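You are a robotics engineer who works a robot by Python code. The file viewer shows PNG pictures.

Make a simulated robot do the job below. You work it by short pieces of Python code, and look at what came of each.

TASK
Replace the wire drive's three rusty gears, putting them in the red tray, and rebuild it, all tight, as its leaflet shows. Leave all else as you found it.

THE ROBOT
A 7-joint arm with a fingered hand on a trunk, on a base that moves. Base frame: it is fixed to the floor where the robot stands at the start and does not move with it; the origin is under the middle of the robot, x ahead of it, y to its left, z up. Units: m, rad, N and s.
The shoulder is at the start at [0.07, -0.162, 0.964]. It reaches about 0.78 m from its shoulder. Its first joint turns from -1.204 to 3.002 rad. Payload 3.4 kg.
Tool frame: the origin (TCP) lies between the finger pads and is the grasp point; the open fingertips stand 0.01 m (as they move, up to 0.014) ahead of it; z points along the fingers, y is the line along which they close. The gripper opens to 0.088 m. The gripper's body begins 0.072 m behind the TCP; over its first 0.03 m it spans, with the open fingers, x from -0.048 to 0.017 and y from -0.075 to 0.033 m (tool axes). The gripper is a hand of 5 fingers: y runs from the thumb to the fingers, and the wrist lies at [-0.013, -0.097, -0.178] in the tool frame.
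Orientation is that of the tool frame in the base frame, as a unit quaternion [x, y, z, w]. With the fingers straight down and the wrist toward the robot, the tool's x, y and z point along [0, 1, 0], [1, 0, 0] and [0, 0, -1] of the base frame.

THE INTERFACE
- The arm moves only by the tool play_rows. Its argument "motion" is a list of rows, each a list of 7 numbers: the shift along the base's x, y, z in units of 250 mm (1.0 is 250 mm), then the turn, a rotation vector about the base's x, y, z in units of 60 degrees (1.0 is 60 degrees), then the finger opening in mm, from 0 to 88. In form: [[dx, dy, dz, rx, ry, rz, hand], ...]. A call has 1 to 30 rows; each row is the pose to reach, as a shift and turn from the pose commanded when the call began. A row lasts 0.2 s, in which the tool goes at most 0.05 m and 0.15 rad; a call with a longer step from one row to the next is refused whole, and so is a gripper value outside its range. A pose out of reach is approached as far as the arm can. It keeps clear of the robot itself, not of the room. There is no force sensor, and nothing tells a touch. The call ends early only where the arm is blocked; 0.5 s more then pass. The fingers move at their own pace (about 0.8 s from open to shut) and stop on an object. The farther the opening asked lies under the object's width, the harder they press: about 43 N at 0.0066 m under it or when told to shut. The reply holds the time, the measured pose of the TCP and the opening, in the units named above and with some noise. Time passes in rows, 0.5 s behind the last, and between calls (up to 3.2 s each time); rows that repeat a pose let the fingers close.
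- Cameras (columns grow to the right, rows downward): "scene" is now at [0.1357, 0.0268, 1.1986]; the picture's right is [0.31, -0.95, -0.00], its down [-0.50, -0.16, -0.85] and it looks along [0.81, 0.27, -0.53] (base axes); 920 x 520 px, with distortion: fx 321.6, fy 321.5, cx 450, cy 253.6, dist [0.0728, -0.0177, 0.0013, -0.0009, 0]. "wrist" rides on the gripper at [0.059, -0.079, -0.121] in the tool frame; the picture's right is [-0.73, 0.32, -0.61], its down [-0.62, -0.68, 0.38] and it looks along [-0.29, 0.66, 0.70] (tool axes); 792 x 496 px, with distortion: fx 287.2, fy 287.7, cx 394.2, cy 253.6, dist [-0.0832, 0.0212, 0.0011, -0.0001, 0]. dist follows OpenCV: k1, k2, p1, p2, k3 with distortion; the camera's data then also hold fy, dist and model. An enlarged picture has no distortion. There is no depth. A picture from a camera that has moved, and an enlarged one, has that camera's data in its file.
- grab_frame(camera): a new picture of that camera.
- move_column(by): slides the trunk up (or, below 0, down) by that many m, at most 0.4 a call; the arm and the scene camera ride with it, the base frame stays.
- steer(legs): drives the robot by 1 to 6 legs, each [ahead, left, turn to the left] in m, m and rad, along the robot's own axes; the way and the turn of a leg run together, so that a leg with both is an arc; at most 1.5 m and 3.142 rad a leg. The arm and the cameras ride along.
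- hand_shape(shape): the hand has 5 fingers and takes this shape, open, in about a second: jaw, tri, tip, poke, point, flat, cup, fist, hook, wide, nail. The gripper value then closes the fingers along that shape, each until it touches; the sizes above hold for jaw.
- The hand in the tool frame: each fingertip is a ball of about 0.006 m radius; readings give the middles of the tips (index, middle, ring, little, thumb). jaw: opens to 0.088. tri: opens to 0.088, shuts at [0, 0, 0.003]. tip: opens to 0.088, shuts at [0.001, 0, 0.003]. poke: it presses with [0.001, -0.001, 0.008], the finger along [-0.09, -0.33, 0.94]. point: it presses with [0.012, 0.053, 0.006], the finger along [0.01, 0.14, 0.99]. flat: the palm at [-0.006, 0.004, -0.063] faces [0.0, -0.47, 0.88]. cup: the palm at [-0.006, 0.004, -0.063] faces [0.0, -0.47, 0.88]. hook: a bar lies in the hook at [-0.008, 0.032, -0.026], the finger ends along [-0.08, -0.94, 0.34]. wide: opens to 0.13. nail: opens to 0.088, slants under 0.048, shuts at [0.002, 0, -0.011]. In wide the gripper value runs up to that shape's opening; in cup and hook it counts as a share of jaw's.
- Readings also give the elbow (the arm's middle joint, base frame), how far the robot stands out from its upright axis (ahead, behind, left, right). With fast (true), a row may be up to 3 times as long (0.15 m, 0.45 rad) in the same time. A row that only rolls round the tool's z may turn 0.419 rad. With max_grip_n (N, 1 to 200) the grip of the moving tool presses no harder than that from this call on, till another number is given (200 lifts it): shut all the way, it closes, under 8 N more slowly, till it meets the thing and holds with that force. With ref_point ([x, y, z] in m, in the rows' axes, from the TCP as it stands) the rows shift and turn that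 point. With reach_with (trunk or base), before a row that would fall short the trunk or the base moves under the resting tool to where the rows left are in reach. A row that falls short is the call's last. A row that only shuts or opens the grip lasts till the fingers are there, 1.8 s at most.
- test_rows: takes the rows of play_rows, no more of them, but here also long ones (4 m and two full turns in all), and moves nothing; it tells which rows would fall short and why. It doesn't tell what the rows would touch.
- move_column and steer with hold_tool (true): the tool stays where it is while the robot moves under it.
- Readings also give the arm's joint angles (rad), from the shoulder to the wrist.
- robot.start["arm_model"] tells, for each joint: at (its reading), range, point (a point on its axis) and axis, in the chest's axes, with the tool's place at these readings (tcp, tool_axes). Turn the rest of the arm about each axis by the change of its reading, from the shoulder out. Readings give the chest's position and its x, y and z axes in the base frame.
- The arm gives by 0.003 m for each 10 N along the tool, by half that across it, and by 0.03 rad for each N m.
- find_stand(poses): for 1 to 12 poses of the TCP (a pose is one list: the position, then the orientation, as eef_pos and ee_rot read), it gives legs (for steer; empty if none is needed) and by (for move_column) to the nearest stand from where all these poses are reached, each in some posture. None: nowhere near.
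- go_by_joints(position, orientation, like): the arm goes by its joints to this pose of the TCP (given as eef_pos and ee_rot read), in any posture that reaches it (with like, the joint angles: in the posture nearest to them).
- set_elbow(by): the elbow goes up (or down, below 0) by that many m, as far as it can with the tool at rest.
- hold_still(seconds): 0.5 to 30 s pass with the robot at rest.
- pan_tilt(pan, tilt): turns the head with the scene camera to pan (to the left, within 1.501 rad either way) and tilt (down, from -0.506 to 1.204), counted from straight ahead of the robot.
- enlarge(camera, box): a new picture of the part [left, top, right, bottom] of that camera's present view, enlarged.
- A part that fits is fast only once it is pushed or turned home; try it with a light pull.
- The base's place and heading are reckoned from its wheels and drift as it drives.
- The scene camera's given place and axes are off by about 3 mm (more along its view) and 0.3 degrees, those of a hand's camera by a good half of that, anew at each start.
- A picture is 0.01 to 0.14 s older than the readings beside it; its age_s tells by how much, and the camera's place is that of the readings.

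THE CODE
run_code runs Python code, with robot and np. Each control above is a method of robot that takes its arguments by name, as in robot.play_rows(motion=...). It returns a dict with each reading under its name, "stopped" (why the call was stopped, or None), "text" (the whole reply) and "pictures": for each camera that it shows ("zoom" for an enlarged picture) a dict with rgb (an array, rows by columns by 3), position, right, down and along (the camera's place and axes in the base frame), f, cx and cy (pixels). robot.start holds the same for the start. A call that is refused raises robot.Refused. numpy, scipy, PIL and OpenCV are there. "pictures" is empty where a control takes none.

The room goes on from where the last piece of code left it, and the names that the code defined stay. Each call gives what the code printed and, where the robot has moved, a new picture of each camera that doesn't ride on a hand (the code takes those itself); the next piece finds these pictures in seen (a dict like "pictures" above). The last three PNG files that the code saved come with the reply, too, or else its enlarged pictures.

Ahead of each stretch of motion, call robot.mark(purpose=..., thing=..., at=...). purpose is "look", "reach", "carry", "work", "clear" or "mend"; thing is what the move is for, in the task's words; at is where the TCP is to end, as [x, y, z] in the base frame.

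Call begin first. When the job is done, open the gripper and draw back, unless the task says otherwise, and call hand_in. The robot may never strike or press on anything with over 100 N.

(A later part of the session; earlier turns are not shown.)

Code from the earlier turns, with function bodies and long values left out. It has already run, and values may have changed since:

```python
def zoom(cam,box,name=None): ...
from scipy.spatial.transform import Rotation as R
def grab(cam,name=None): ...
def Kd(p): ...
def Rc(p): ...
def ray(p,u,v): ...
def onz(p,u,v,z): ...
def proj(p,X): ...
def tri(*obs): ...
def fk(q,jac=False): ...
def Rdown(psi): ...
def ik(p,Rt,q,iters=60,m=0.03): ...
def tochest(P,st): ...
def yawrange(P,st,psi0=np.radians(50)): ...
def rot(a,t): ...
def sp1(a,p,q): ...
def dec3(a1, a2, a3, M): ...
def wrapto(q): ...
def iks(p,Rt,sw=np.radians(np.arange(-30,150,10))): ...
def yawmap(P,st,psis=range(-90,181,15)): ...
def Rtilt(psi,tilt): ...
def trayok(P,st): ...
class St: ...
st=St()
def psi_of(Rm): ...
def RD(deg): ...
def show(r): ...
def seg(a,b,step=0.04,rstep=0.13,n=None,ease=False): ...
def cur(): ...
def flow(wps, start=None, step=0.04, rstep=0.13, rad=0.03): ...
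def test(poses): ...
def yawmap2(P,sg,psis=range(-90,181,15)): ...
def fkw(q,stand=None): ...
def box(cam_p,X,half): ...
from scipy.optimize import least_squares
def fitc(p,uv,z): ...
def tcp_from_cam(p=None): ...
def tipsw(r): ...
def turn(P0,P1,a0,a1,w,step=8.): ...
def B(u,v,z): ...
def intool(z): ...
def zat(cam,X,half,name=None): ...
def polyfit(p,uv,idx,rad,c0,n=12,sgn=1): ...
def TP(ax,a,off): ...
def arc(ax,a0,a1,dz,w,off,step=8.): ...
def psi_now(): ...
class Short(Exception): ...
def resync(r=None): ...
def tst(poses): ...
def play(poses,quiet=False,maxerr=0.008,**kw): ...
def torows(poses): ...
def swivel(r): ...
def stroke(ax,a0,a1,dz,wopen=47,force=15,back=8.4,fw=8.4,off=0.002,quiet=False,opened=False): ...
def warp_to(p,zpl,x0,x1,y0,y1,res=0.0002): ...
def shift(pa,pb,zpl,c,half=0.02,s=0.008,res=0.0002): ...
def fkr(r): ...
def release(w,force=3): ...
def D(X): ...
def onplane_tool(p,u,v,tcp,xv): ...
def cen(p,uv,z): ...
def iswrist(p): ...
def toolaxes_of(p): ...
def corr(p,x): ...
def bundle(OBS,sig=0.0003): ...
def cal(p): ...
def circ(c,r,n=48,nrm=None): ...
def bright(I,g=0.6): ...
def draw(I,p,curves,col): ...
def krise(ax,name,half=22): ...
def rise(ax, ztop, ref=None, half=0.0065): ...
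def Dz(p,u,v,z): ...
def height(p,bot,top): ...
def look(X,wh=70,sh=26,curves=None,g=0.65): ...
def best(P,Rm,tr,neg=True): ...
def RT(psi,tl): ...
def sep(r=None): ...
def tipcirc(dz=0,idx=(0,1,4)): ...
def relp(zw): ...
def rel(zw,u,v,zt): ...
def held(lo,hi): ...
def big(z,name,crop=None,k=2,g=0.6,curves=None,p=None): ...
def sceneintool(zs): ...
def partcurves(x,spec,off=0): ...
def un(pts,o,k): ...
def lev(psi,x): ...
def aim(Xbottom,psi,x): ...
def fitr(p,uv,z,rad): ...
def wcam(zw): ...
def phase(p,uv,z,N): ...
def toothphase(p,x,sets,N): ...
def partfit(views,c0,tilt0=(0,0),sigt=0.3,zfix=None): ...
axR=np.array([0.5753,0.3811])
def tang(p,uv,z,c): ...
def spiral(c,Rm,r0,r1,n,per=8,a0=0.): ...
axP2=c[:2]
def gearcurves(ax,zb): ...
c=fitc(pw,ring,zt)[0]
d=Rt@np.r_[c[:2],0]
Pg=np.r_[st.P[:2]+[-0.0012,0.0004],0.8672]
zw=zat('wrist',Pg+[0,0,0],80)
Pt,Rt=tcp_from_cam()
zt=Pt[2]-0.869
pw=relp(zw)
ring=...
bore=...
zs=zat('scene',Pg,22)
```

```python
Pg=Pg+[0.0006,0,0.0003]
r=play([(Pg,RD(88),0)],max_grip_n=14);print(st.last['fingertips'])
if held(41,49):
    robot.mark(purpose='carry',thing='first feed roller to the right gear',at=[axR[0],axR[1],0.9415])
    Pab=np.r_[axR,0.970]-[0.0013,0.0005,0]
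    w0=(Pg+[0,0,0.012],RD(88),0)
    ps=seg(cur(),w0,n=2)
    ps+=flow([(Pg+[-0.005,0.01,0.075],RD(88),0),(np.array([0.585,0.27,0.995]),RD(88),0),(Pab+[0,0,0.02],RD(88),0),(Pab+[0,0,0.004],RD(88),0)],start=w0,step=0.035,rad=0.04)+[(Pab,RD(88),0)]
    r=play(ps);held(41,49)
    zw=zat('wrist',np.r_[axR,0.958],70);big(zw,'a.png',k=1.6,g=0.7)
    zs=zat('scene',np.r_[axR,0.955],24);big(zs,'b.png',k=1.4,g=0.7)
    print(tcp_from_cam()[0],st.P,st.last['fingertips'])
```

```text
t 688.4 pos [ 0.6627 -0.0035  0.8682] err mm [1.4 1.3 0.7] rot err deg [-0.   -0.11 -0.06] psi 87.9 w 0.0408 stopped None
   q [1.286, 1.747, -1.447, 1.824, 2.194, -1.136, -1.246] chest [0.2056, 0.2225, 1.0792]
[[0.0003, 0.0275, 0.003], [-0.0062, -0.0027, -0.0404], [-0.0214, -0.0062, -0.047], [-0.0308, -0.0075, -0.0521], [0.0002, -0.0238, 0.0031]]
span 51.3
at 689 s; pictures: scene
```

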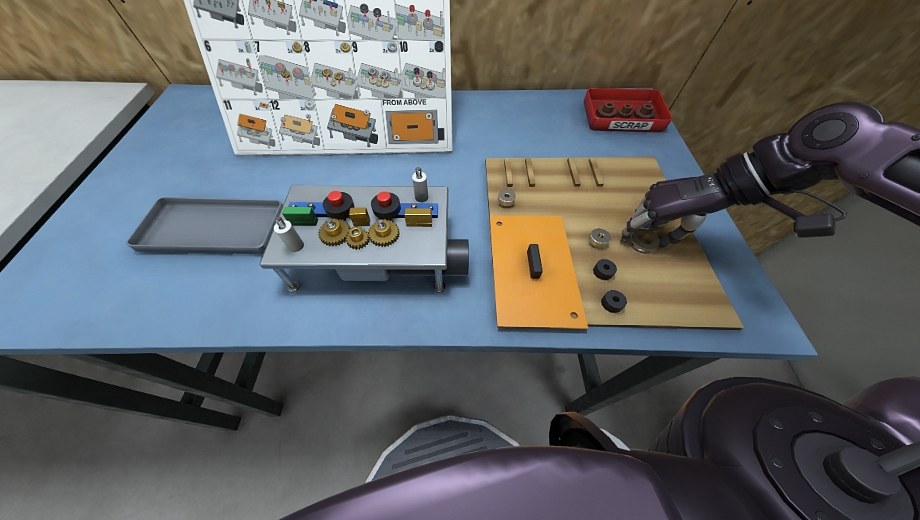

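```python
g=robot.grab_frame(camera='wrist');print({k:v for k,v in g.items() if k not in('pictures','text')})
zw=zat('wrist',Pg,80);big(zw,'a.png',k=1.4,g=0.7,curves=[circ([0,0,-0.001],0.02),circ([0,0,-0.001],0.0108)],p=relp(zw))
zs=zat('scene',Pg,22);big(zs,'b.png',k=1.3,g=0.7)
```

```text
{'stopped': None, 'taken': ''}
at 689 s; pictures: a.png, b.png
```

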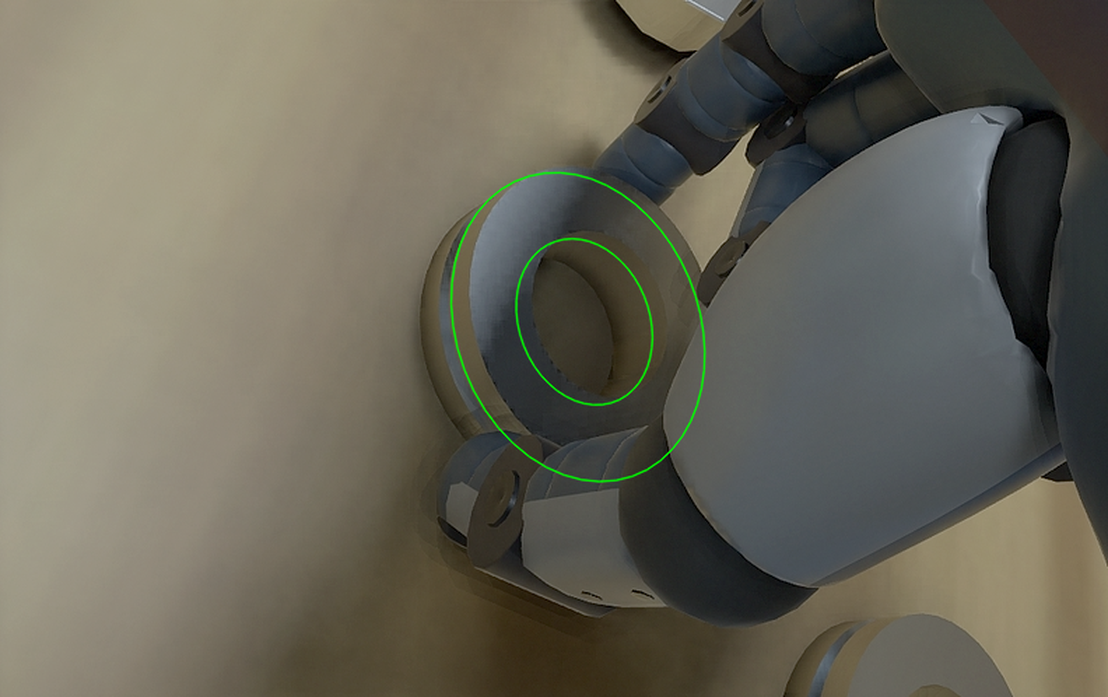

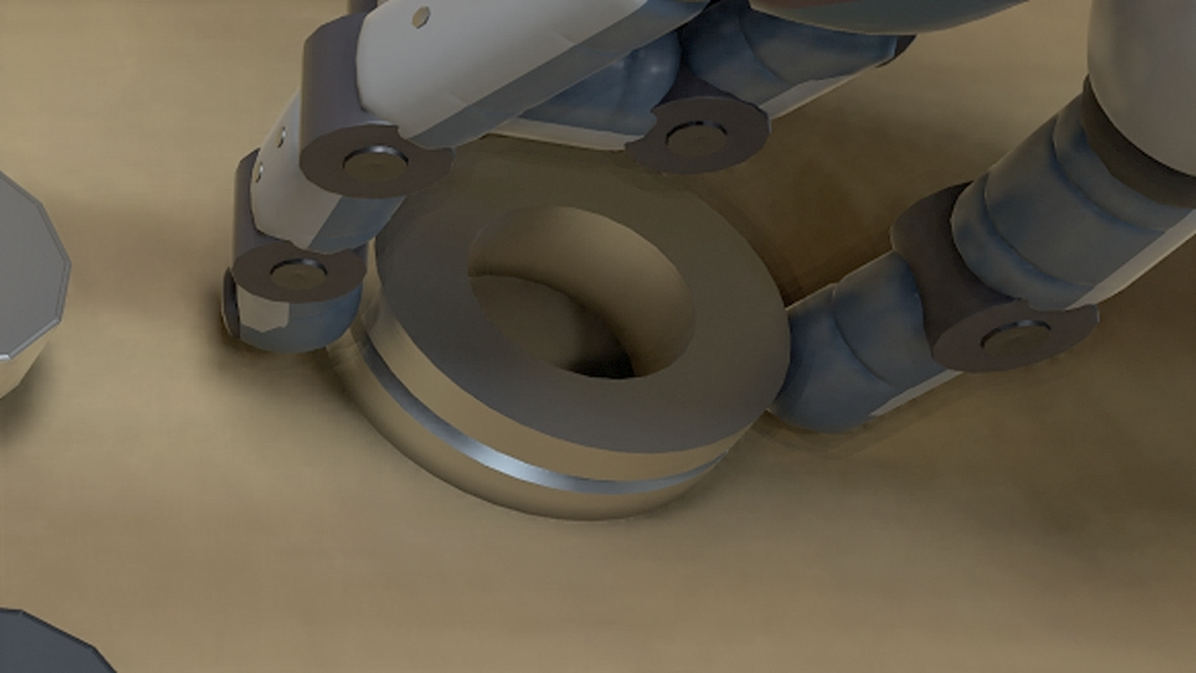

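```python
robot.mark(purpose='carry',thing='first feed roller to the right gear',at=[axR[0],axR[1],0.9415])
w0=(Pg+[0,0,0.012],RD(88),0)
r=play([(Pg+[0,0,0.002],RD(88),0),(Pg+[0,0,0.006],RD(88),0),w0]);print(st.last['fingertips'])
if held(41,49.5):
    Pab=np.r_[axR,0.970]-[0.0013,0.0015,0]
    ps=flow([(Pg+[-0.005,0.01,0.075],RD(88),0),(np.array([0.585,0.27,0.995]),RD(88),0),(Pab+[0,0,0.02],RD(88),0),(Pab+[0,0,0.004],RD(88),0)],start=w0,step=0.035,rad=0.04)+[(Pab,RD(88),0)]
    r=play(ps);held(41,49)
    zw=zat('wrist',np.r_[axR,0.958],70);big(zw,'a.png',k=1.6,g=0.7)
    zs=zat('scene',np.r_[axR,0.955],24);big(zs,'b.png',k=1.4,g=0.7)
    print(tcp_from_cam()[0],st.P,st.last['fingertips'])
```

```text
t 689.8 pos [ 0.6619 -0.0041  0.8798] err mm [0.6 0.7 0.3] rot err deg [-0.23  0.   -0.18] psi 87.8 w 0.0338 stopped None
   q [1.365, 1.752, -1.473, 1.834, 2.175, -1.178, -1.21] chest [0.2049, 0.2218, 1.0796]
[[0.0007, 0.0247, 0.0025], [-0.0066, -0.0029, -0.0467], [-0.0216, -0.0065, -0.0516], [-0.0298, -0.0074, -0.0575], [0.0013, -0.0216, 0.0022]]
span 46.3
t 694.0 pos [0.575  0.3805 0.9704] err mm [1.  0.9 0.4] rot err deg [-0.23  0.   -0.18] psi 87.8 w 0.0334 stopped None
   q [1.621, 0.716, -1.365, 2.178, 1.517, -1.141, 0.375] chest [0.2059, 0.2238, 1.0801]
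span 45.6
[0.5745 0.3813 0.9701] [0.574  0.3796 0.97  ] [[0.0007, 0.0247, 0.0025], [-0.007, -0.0025, -0.0487], [-0.0214, -0.0048, -0.0546], [-0.0318, -0.005, -0.0587], [0.001, -0.0209, 0.0029]]
at 694 s; pictures: scene, a.png, b.png
```

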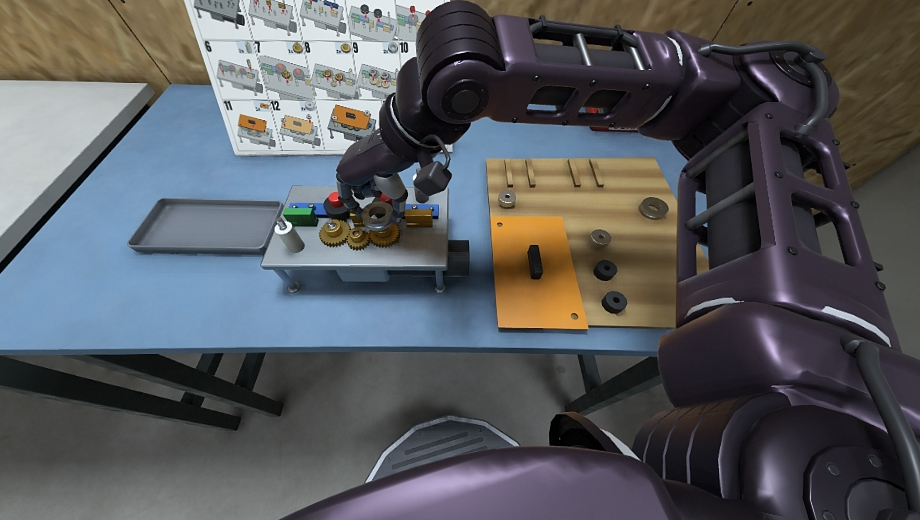

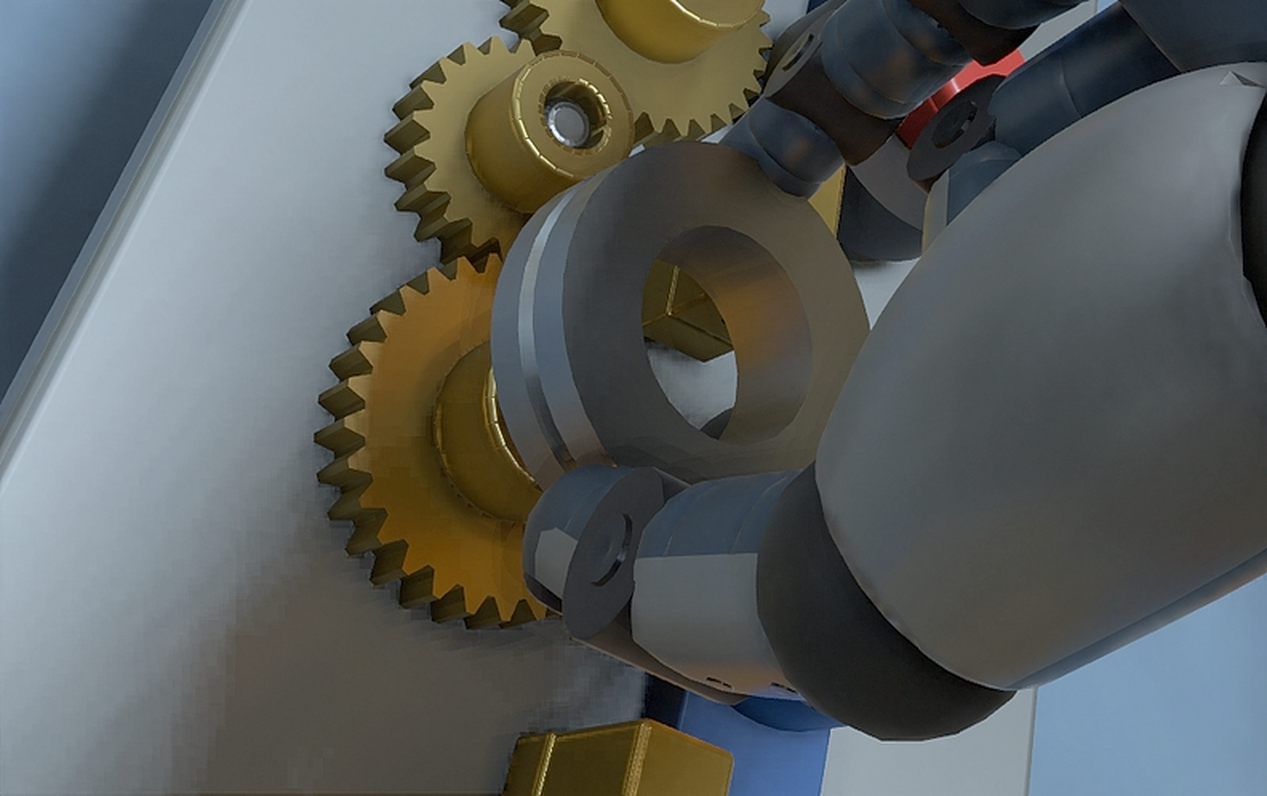

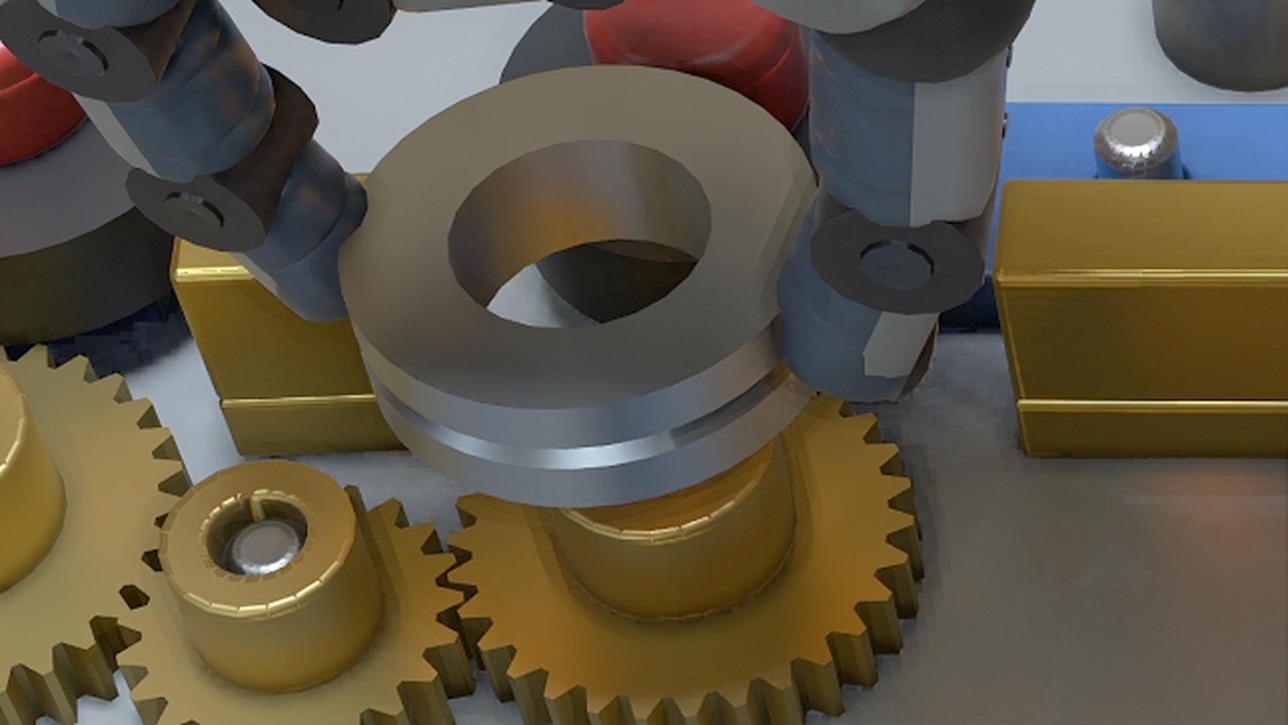

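```python
O=(0,0)
FW=[(0.02,0.012,un([(562,300),(570,240),(595,190),(635,152),(680,141),(720,146),(810,205),(850,268),(868,320),(570,380),(590,428),(612,460)],O,1.6)),
(0.0108,0.012,un([(642,320),(648,272),(668,240),(710,226),(750,238),(790,280),(810,340),(806,395),(780,432),(740,443),(700,432),(665,395),(648,358)],O,1.6)),
(0.02,0,un([(491,330),(497,280),(515,240),(493,380),(505,425),(525,465)],O,1.6)),
(0.0108,0,un([(670,262),(700,285),(725,322),(737,370),(733,412)],O,1.6))]
FS=[(0.02,0.012,un([(339,265),(365,185),(420,127),(500,85),(600,65),(700,78),(770,115),(810,170),(350,315),(400,370),(470,400),(560,408),(650,394),(730,358),(770,322)],O,1.4)),
(0.0108,0.012,un([(448,243),(462,198),(520,156),(600,139),(670,156),(708,200),(702,255),(660,298),(590,325),(520,325),(465,292)],O,1.4)),
(0.02,0,un([(385,420),(430,468),(500,498),(580,507),(660,497),(730,470),(790,425)],O,1.4)),
(0.0108,0,un([(490,303),(530,266),(580,245),(640,240),(695,258)],O,1.4))]
pw=relp(zw);psn=sceneintool(zs)
x1=partfit([(pw,FW)],[0,0.002,0.011])
x2=partfit([(psn,FS)],[0,0.002,0.011])
x3=partfit([(pw,FW),(psn,FS)],[0,0.002,0.011])
x4=partfit([(pw,FW),(psn,FS)],[0,0.002,0.011],zfix=0.0112)
specR=[(0.02,0.012),(0.0108,0.012),(0.02,0),(0.0108,0)]
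big(zw,'a.png',k=1.6,g=0.7,curves=partcurves(x3,specR),p=pw);big(zs,'b.png',k=1.4,g=0.7,curves=partcurves(x3,specR,x3[5:8]),p=psn)
```

```text
bottom mm [-0.5  2.  11.1] tilt deg [0.2 2.9] offs [] scale 1.0 rms 0.72
bottom mm [ 0.9  0.2 10.8] tilt deg [0.6 3. ] offs [] scale 1.0 rms 1.02
bottom mm [-0.4  1.8 10.9] tilt deg [0.5 2.9] offs [ 0.9 -1.3  0.4] scale 1.0 rms 0.93
bottom mm [-0.5  2.  11.2] tilt deg [0.5 2.9] offs [ 0.6 -1.3  0.7] scale 1.003 rms 0.92
at 694 s; pictures: a.png, b.png
```

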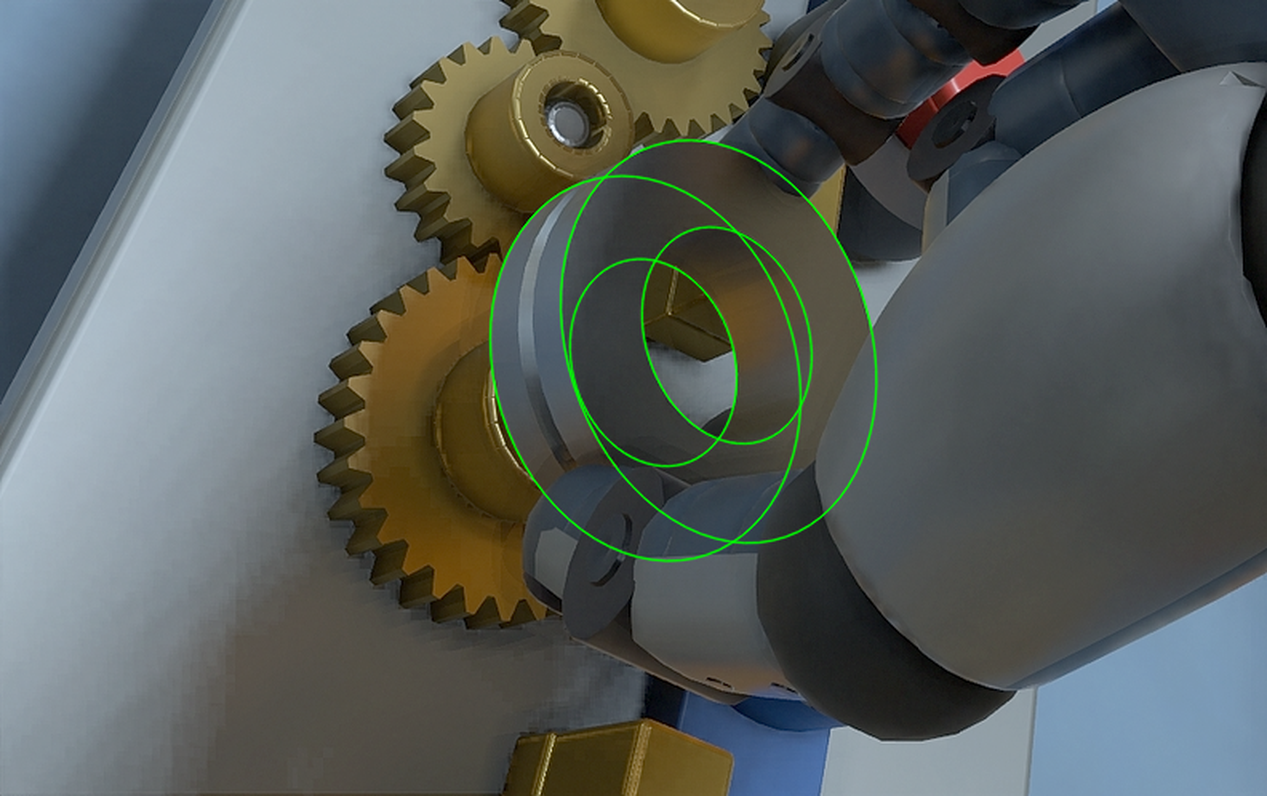

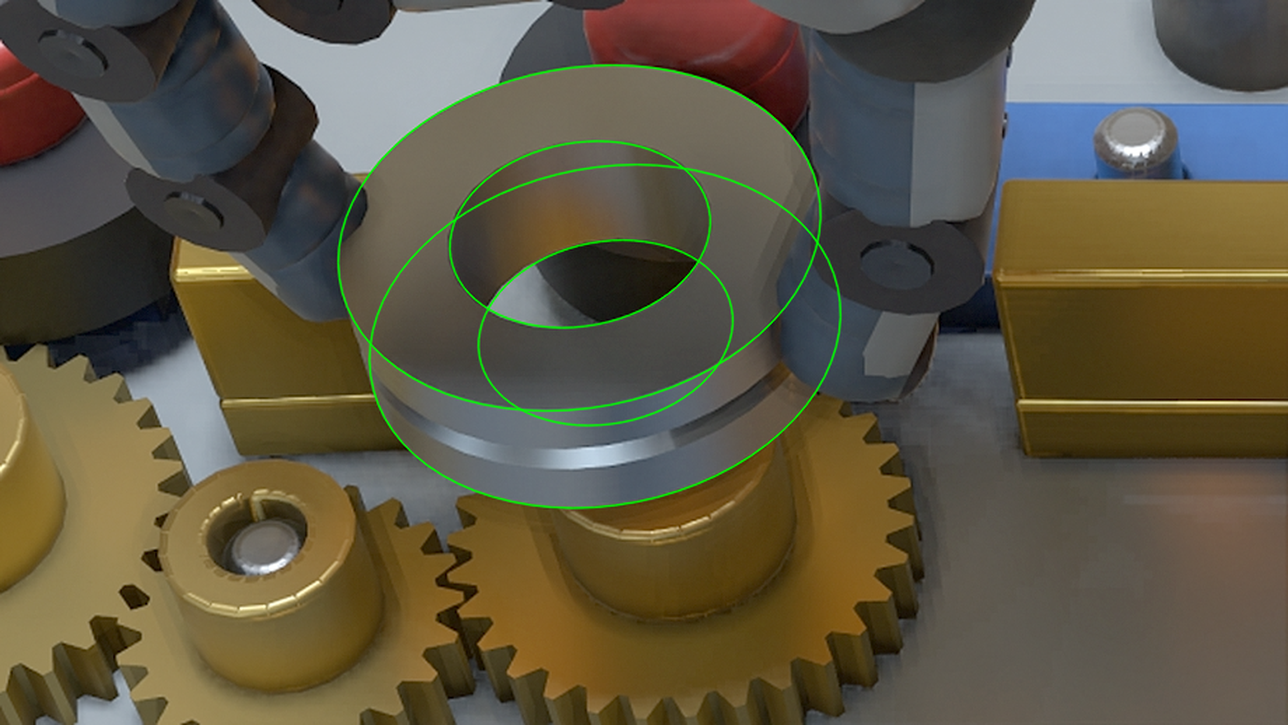

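```python
xR=x4.copy();xR[0]=0.0;xR[1]=0.0014
Pb,Rm=aim(np.r_[axR,0.9455],88,xR);Pb+=[0.0003,-0.0005,0.0003];print(Pb)
r=play(seg(cur(),(Pb+[0,0,0.003],Rm,0),n=2)+[(Pb,Rm,0)]);held(41,49)
def rollcurves(ax,zb): return [circ(np.r_[ax,zb+h],r_,72) for r_,h in specR]
zs=zat('scene',np.r_[axR,0.945],22);big(zs,'b.png',crop=(200,0,720,520),k=2.2,g=0.6,curves=rollcurves(axR,0.9455)+[circ(np.r_[axR,0.9295],0.0208)],p=cal(zs))
zw=zat('wrist',np.r_[axR,0.943],70);big(zw,'a.png',k=1.6,g=0.7,curves=partcurves(x4,specR),p=relp(zw))
print(tcp_from_cam()[0],st.P)
```

```text
[0.5737 0.3786 0.956 ]
t 695.1 pos [0.5744 0.3798 0.958 ] err mm [0.7 1.2 2. ] rot err deg [-0.06  0.29 -0.18] psi 87.8 w 0.0334 stopped None
   q [1.6, 0.723, -1.386, 2.224, 1.424, -1.129, 0.405] chest [0.2059, 0.2239, 1.0801]
span 45.6
[0.575  0.3801 0.9583] [0.5737 0.3786 0.956 ]
at 695 s; pictures: scene, b.png, a.png
```

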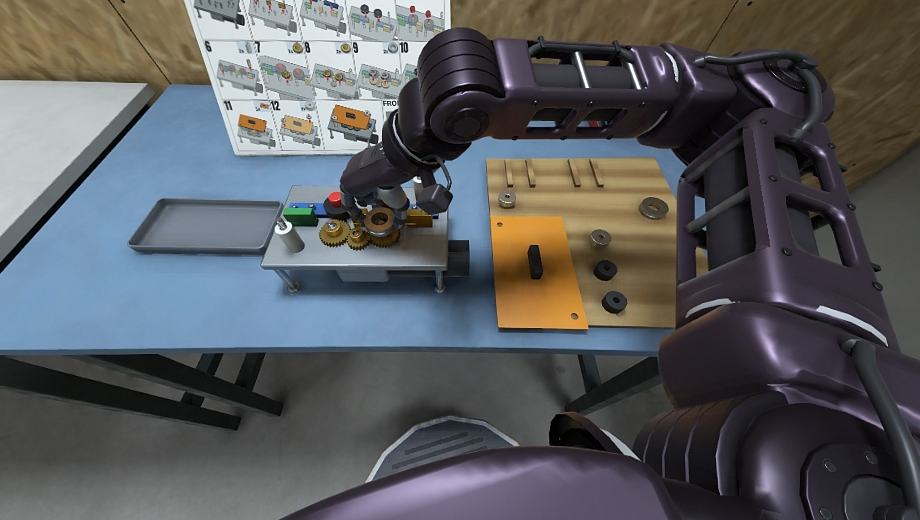

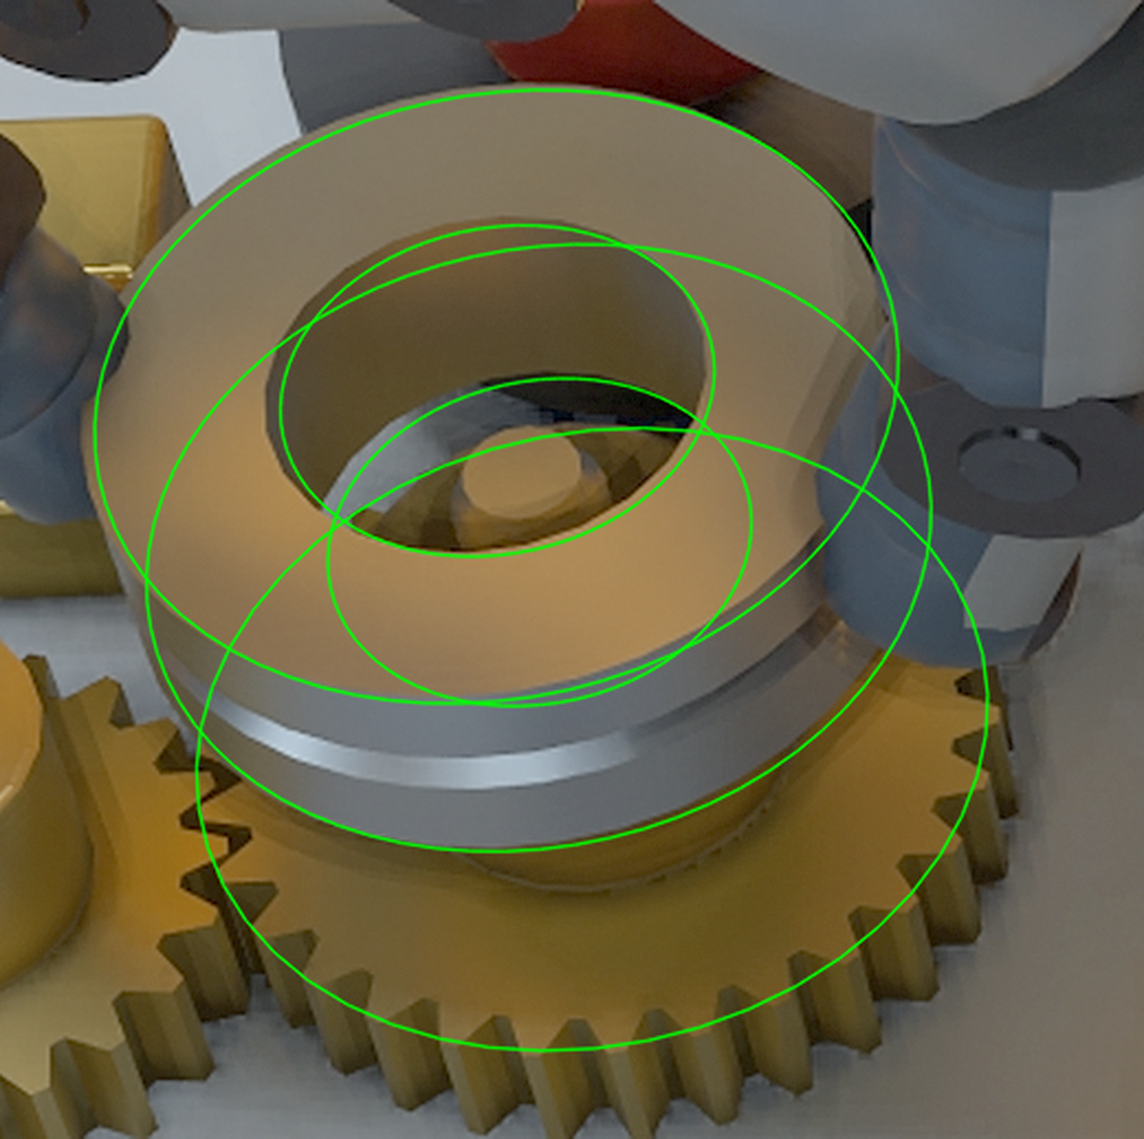

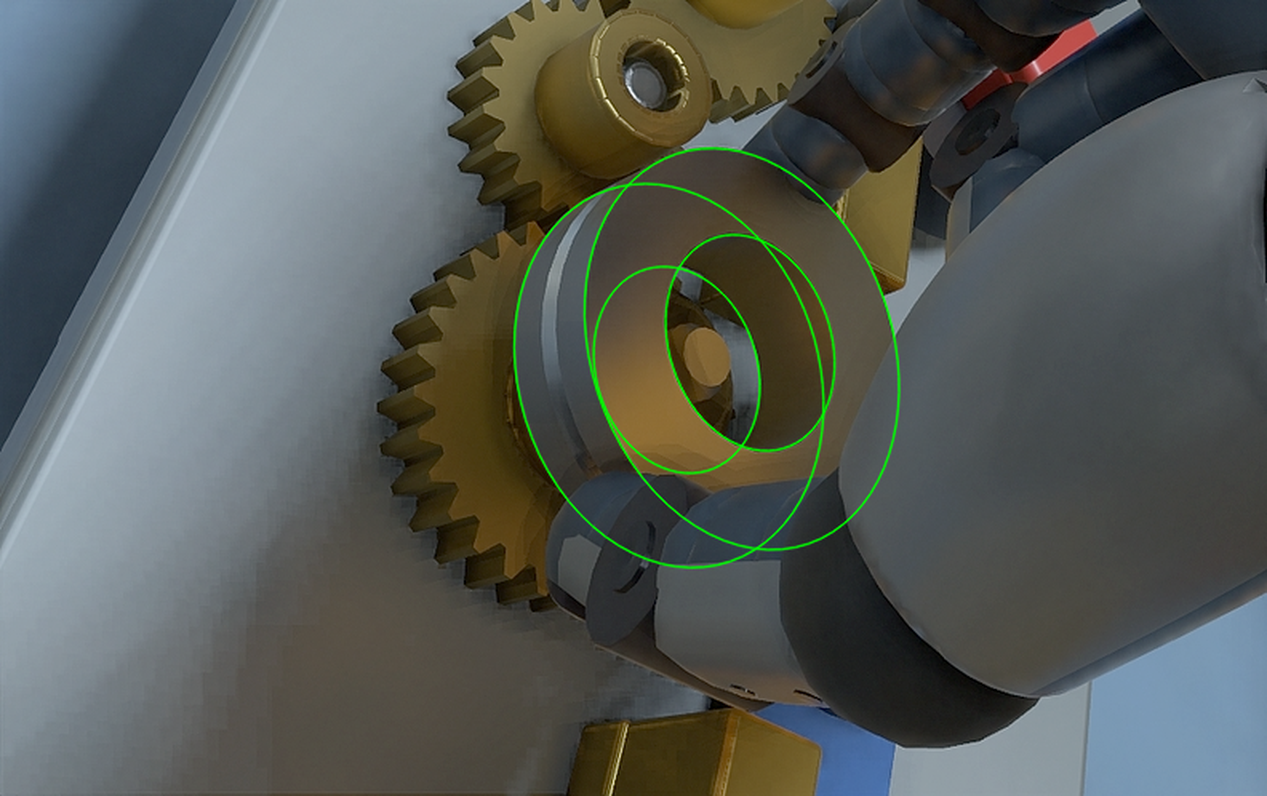

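```python
def reloff(zw,uvw,x,hpt,zs,uvs_pt,uvs_axis,h_axis,Xpt):
    # unknown: d = part's bottom centre - point Xpt on the shaft axis (base axes)
    pw=relp(zw);Rt=R.from_quat(st.last['ee_rot']).as_matrix();pc=cal(zs);A=R.from_rotvec([x[3],x[4],0]).as_matrix();up=Rt@A@[0,0,-1.]
    e0=proj(pc,Xpt)-np.array(uvs_pt)
    def res(d):
        return np.r_[proj(pw,x[:3]-Rt.T@d)-np.array(uvw),proj(pc,np.array(Xpt)+d+up*h_axis)-e0-np.array(uvs_axis)]
    s=least_squares(res,np.zeros(3),x_scale=1e-3);print('part bottom - point, mm',np.round(s.x*1e3,2),'res',np.round(s.fun,1),'up',np.round(up,3));return s.x
d=reloff(zw,un([(707,355)],O,1.6)[0],x4,0,zs,un([(521,471)],(200,0),2.2)[0],un([(486,385)],(200,0),2.2)[0],0.012,np.r_[axR,0.951])
```

```text
part bottom - point, mm [ 1.37  1.31 -7.1 ] res [ 0.6 -0.2 -0.2 -0.4] up [0.005 0.001 1.   ]
at 695 s; pictures: none, as the robot has not moved
```

```python
Pc=Pb+[0,-0.0002,0];Pc[2]=0.9475
r=play(seg(cur(),(Pc,Rm,0),n=4));held(41,49)
zs=zat('scene',np.r_[axR,0.94],22);big(zs,'b.png',crop=(200,0,720,520),k=2.2,g=0.6,curves=rollcurves(axR,0.942)+[circ(np.r_[axR,0.9295],0.0208)],p=cal(zs))
print(tcp_from_cam()[0],st.P)
```

```text
t 696.2 pos [0.5759 0.3793 0.9492] err mm [2.2 0.9 1.7] rot err deg [-0.06  0.29 -0.18] psi 87.8 w 0.0334 stopped None
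   q [1.581, 0.728, -1.398, 2.231, 1.398, -1.119, 0.405] chest [0.2059, 0.2238, 1.08]
span 45.6
[0.5754 0.3784 0.9481] [0.5737 0.3784 0.9475]
at 696 s; pictures: scene, b.png
```

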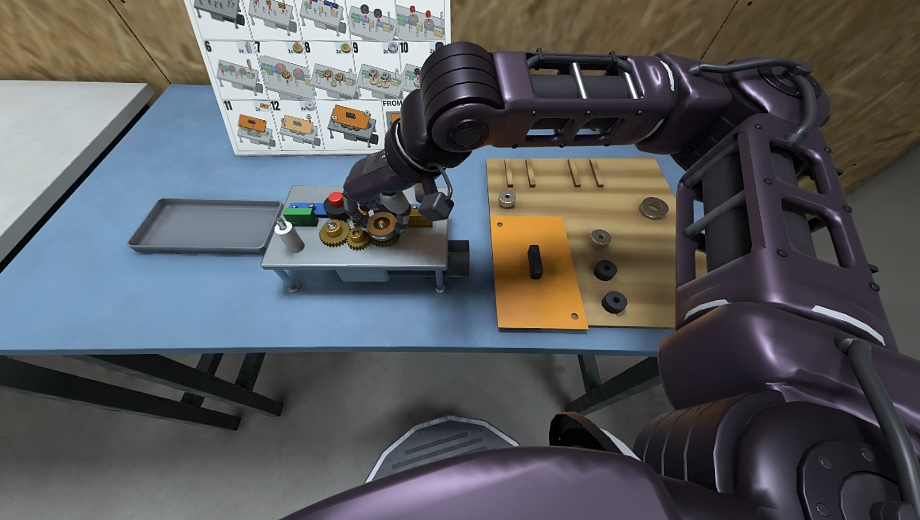

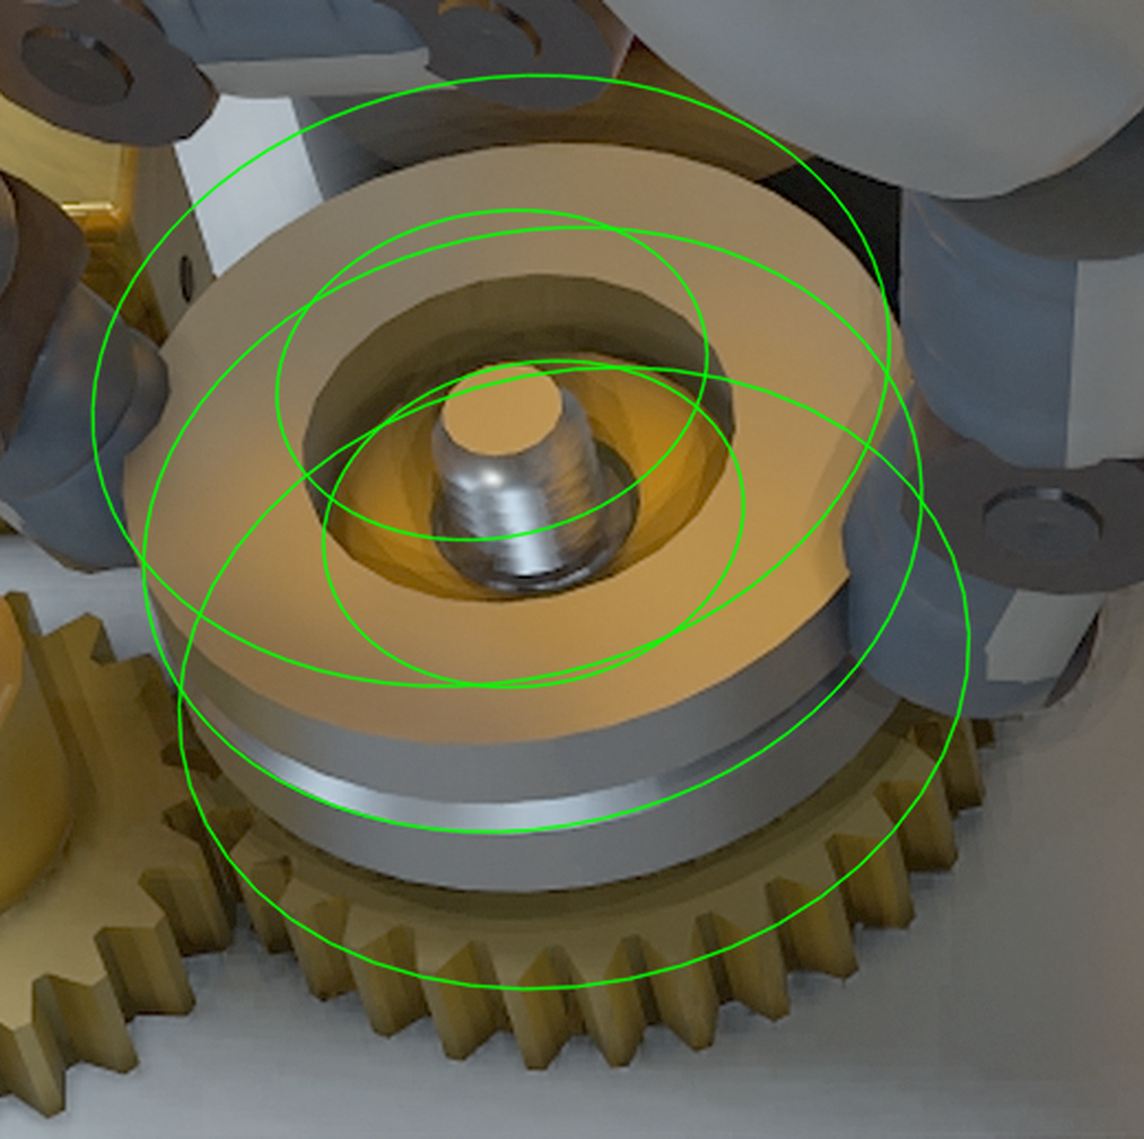

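```python
robot.mark(purpose='work',thing='press the right feed roller home',at=[0.575,0.3795,0.9415])
Pd=Pc+[-0.0003,0.0003,0];Pd[2]=0.9375
r=play(seg(cur(),(Pd,Rm,0),n=4),maxerr=0.012);held(41,49)
zs=zat('scene',np.r_[axR,0.936],22);big(zs,'b.png',crop=(200,0,720,520),k=2.2,g=0.6,curves=rollcurves(axR,0.930),p=cal(zs))
zw=zat('wrist',np.r_[axR,0.94],80);big(zw,'a.png',k=1.4,g=0.7)
print(tcp_from_cam()[0],st.P)
```

```text
t 697.2 pos [0.5746 0.3783 0.9411] err mm [ 1.2 -0.4  3.6] rot err deg [ 0.05  0.18 -0.18] psi 87.8 w 0.0334 stopped None
   q [1.562, 0.731, -1.405, 2.234, 1.374, -1.108, 0.405] chest [0.2057, 0.2232, 1.0813]
span 45.6
[0.5742 0.3803 0.9425] [0.5734 0.3787 0.9375]
at 697 s; pictures: scene, b.png, a.png
```

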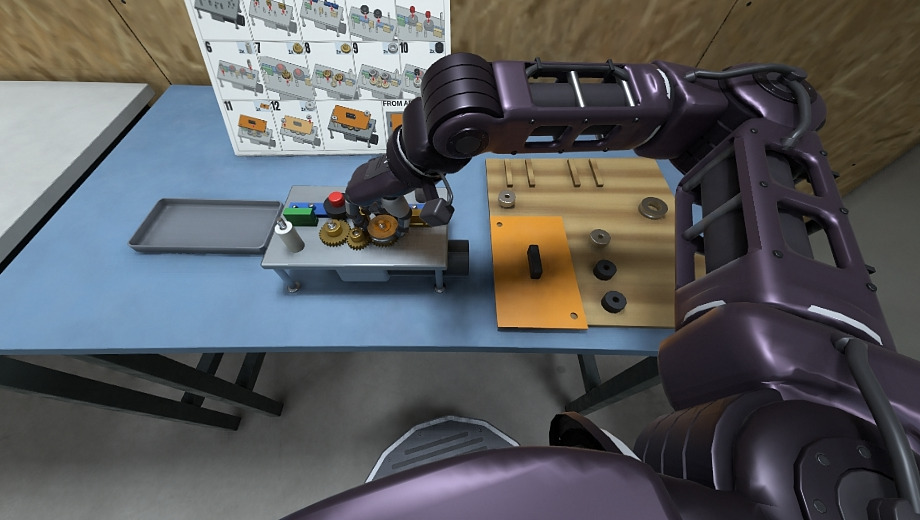

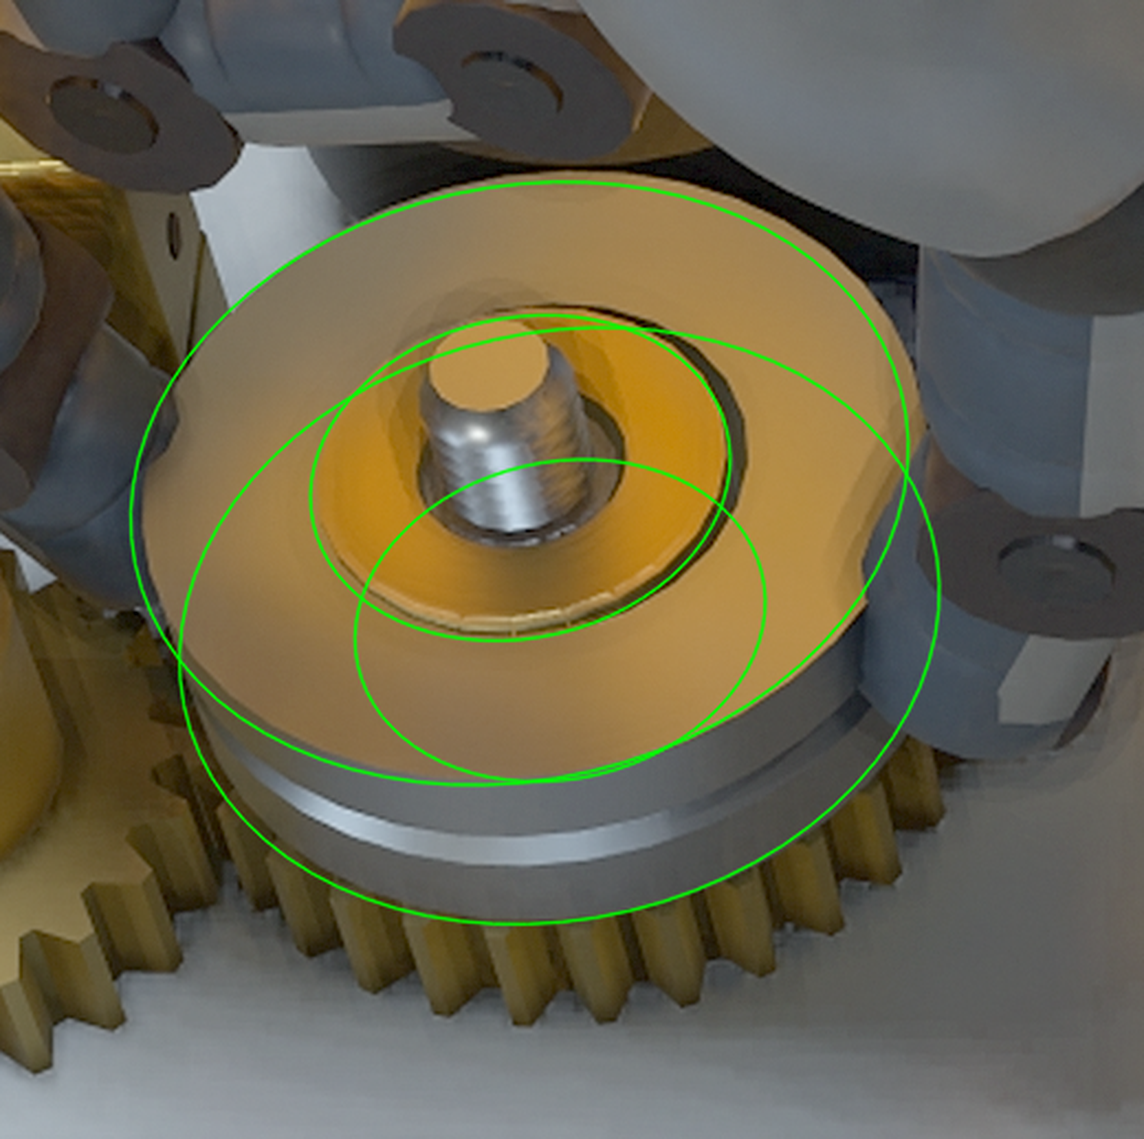

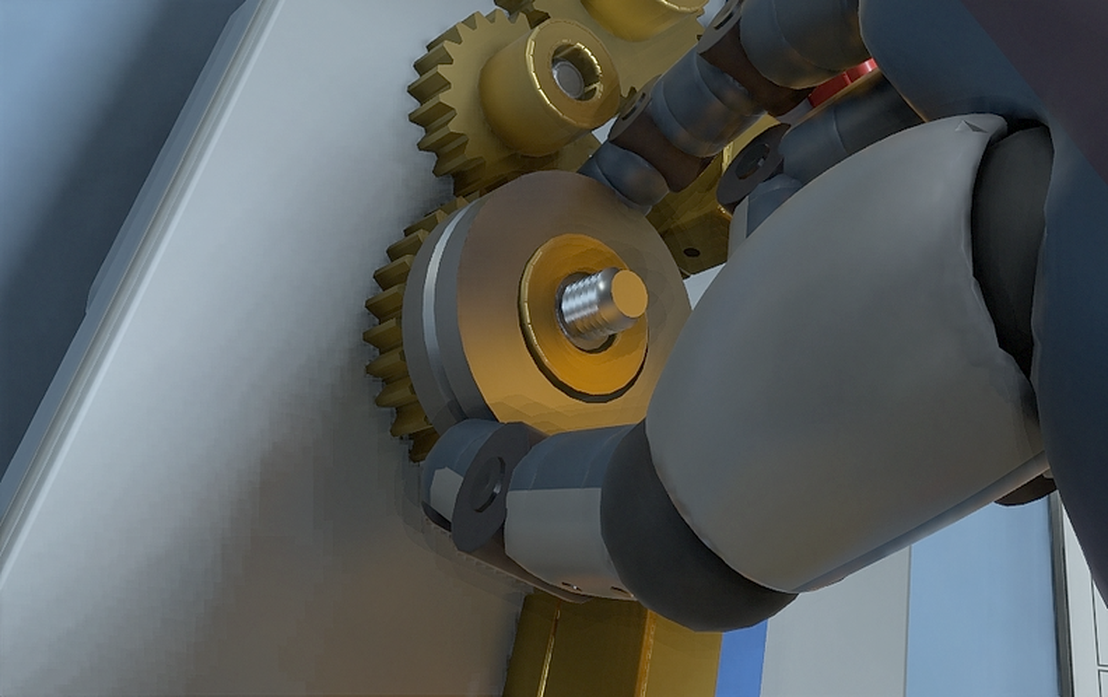

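```python
robot.mark(purpose='clear',thing='right feed roller',at=[0.574,0.379,0.99])
pa=np.array([0.5735,0.3790,0.9408])
play([(pa,Rm,0)],quiet=True,max_grip_n=3)
play([(pa,Rm,45)],quiet=True)
C2=np.array([0.7377,-0.0312,0.8675])
robot.mark(purpose='reach',thing='second feed roller',at=list(C2))
b0=np.array([-0.002,0,0])
ps=seg(cur(),(pa+[0,0,0.02],Rm,45),n=2)
ps+=flow([(np.array([0.574,0.379,1.01]),Rm,45),(np.array([0.625,0.22,1.0]),RD(76),50),(C2+b0+[0,0,0.07],RD(52),54),(C2+b0+[0,0,0.02],RD(52),54)],start=ps[-1],step=0.04,rad=0.03)
r=play(ps)
zw=zat('wrist',C2+[0,0,0],80)
Pt,Rt=tcp_from_cam();zt=Pt[2]-0.869
big(zw,'a.png',k=1.4,g=0.7,curves=[circ([0,0,zt],0.02),circ([0,0,zt],0.0108)],p=relp(zw))
zD=zat('scene',np.r_[axP2,0.935],42);big(zD,'b.png',k=1.4,g=0.7)
print(Pt,st.last['fingertips'])
```

```text
t 703.6 pos [ 0.7387 -0.0308  0.888 ] err mm [3.  0.4 0.5] rot err deg [-0.18  0.18 -0.17] psi 51.8 w 0.0556 stopped None
   q [1.36, 1.712, -1.429, 1.721, 1.948, -0.951, -0.627] chest [0.2053, 0.2221, 1.0781]
[ 0.7402 -0.03    0.8884] [[-0.0003, 0.0331, 0.004], [-0.0064, -0.0032, -0.0401], [-0.0212, -0.0061, -0.0459], [-0.0307, -0.0071, -0.0519], [-0.0013, -0.0328, 0.0036]]
at 704 s; pictures: scene, a.png, b.png
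```

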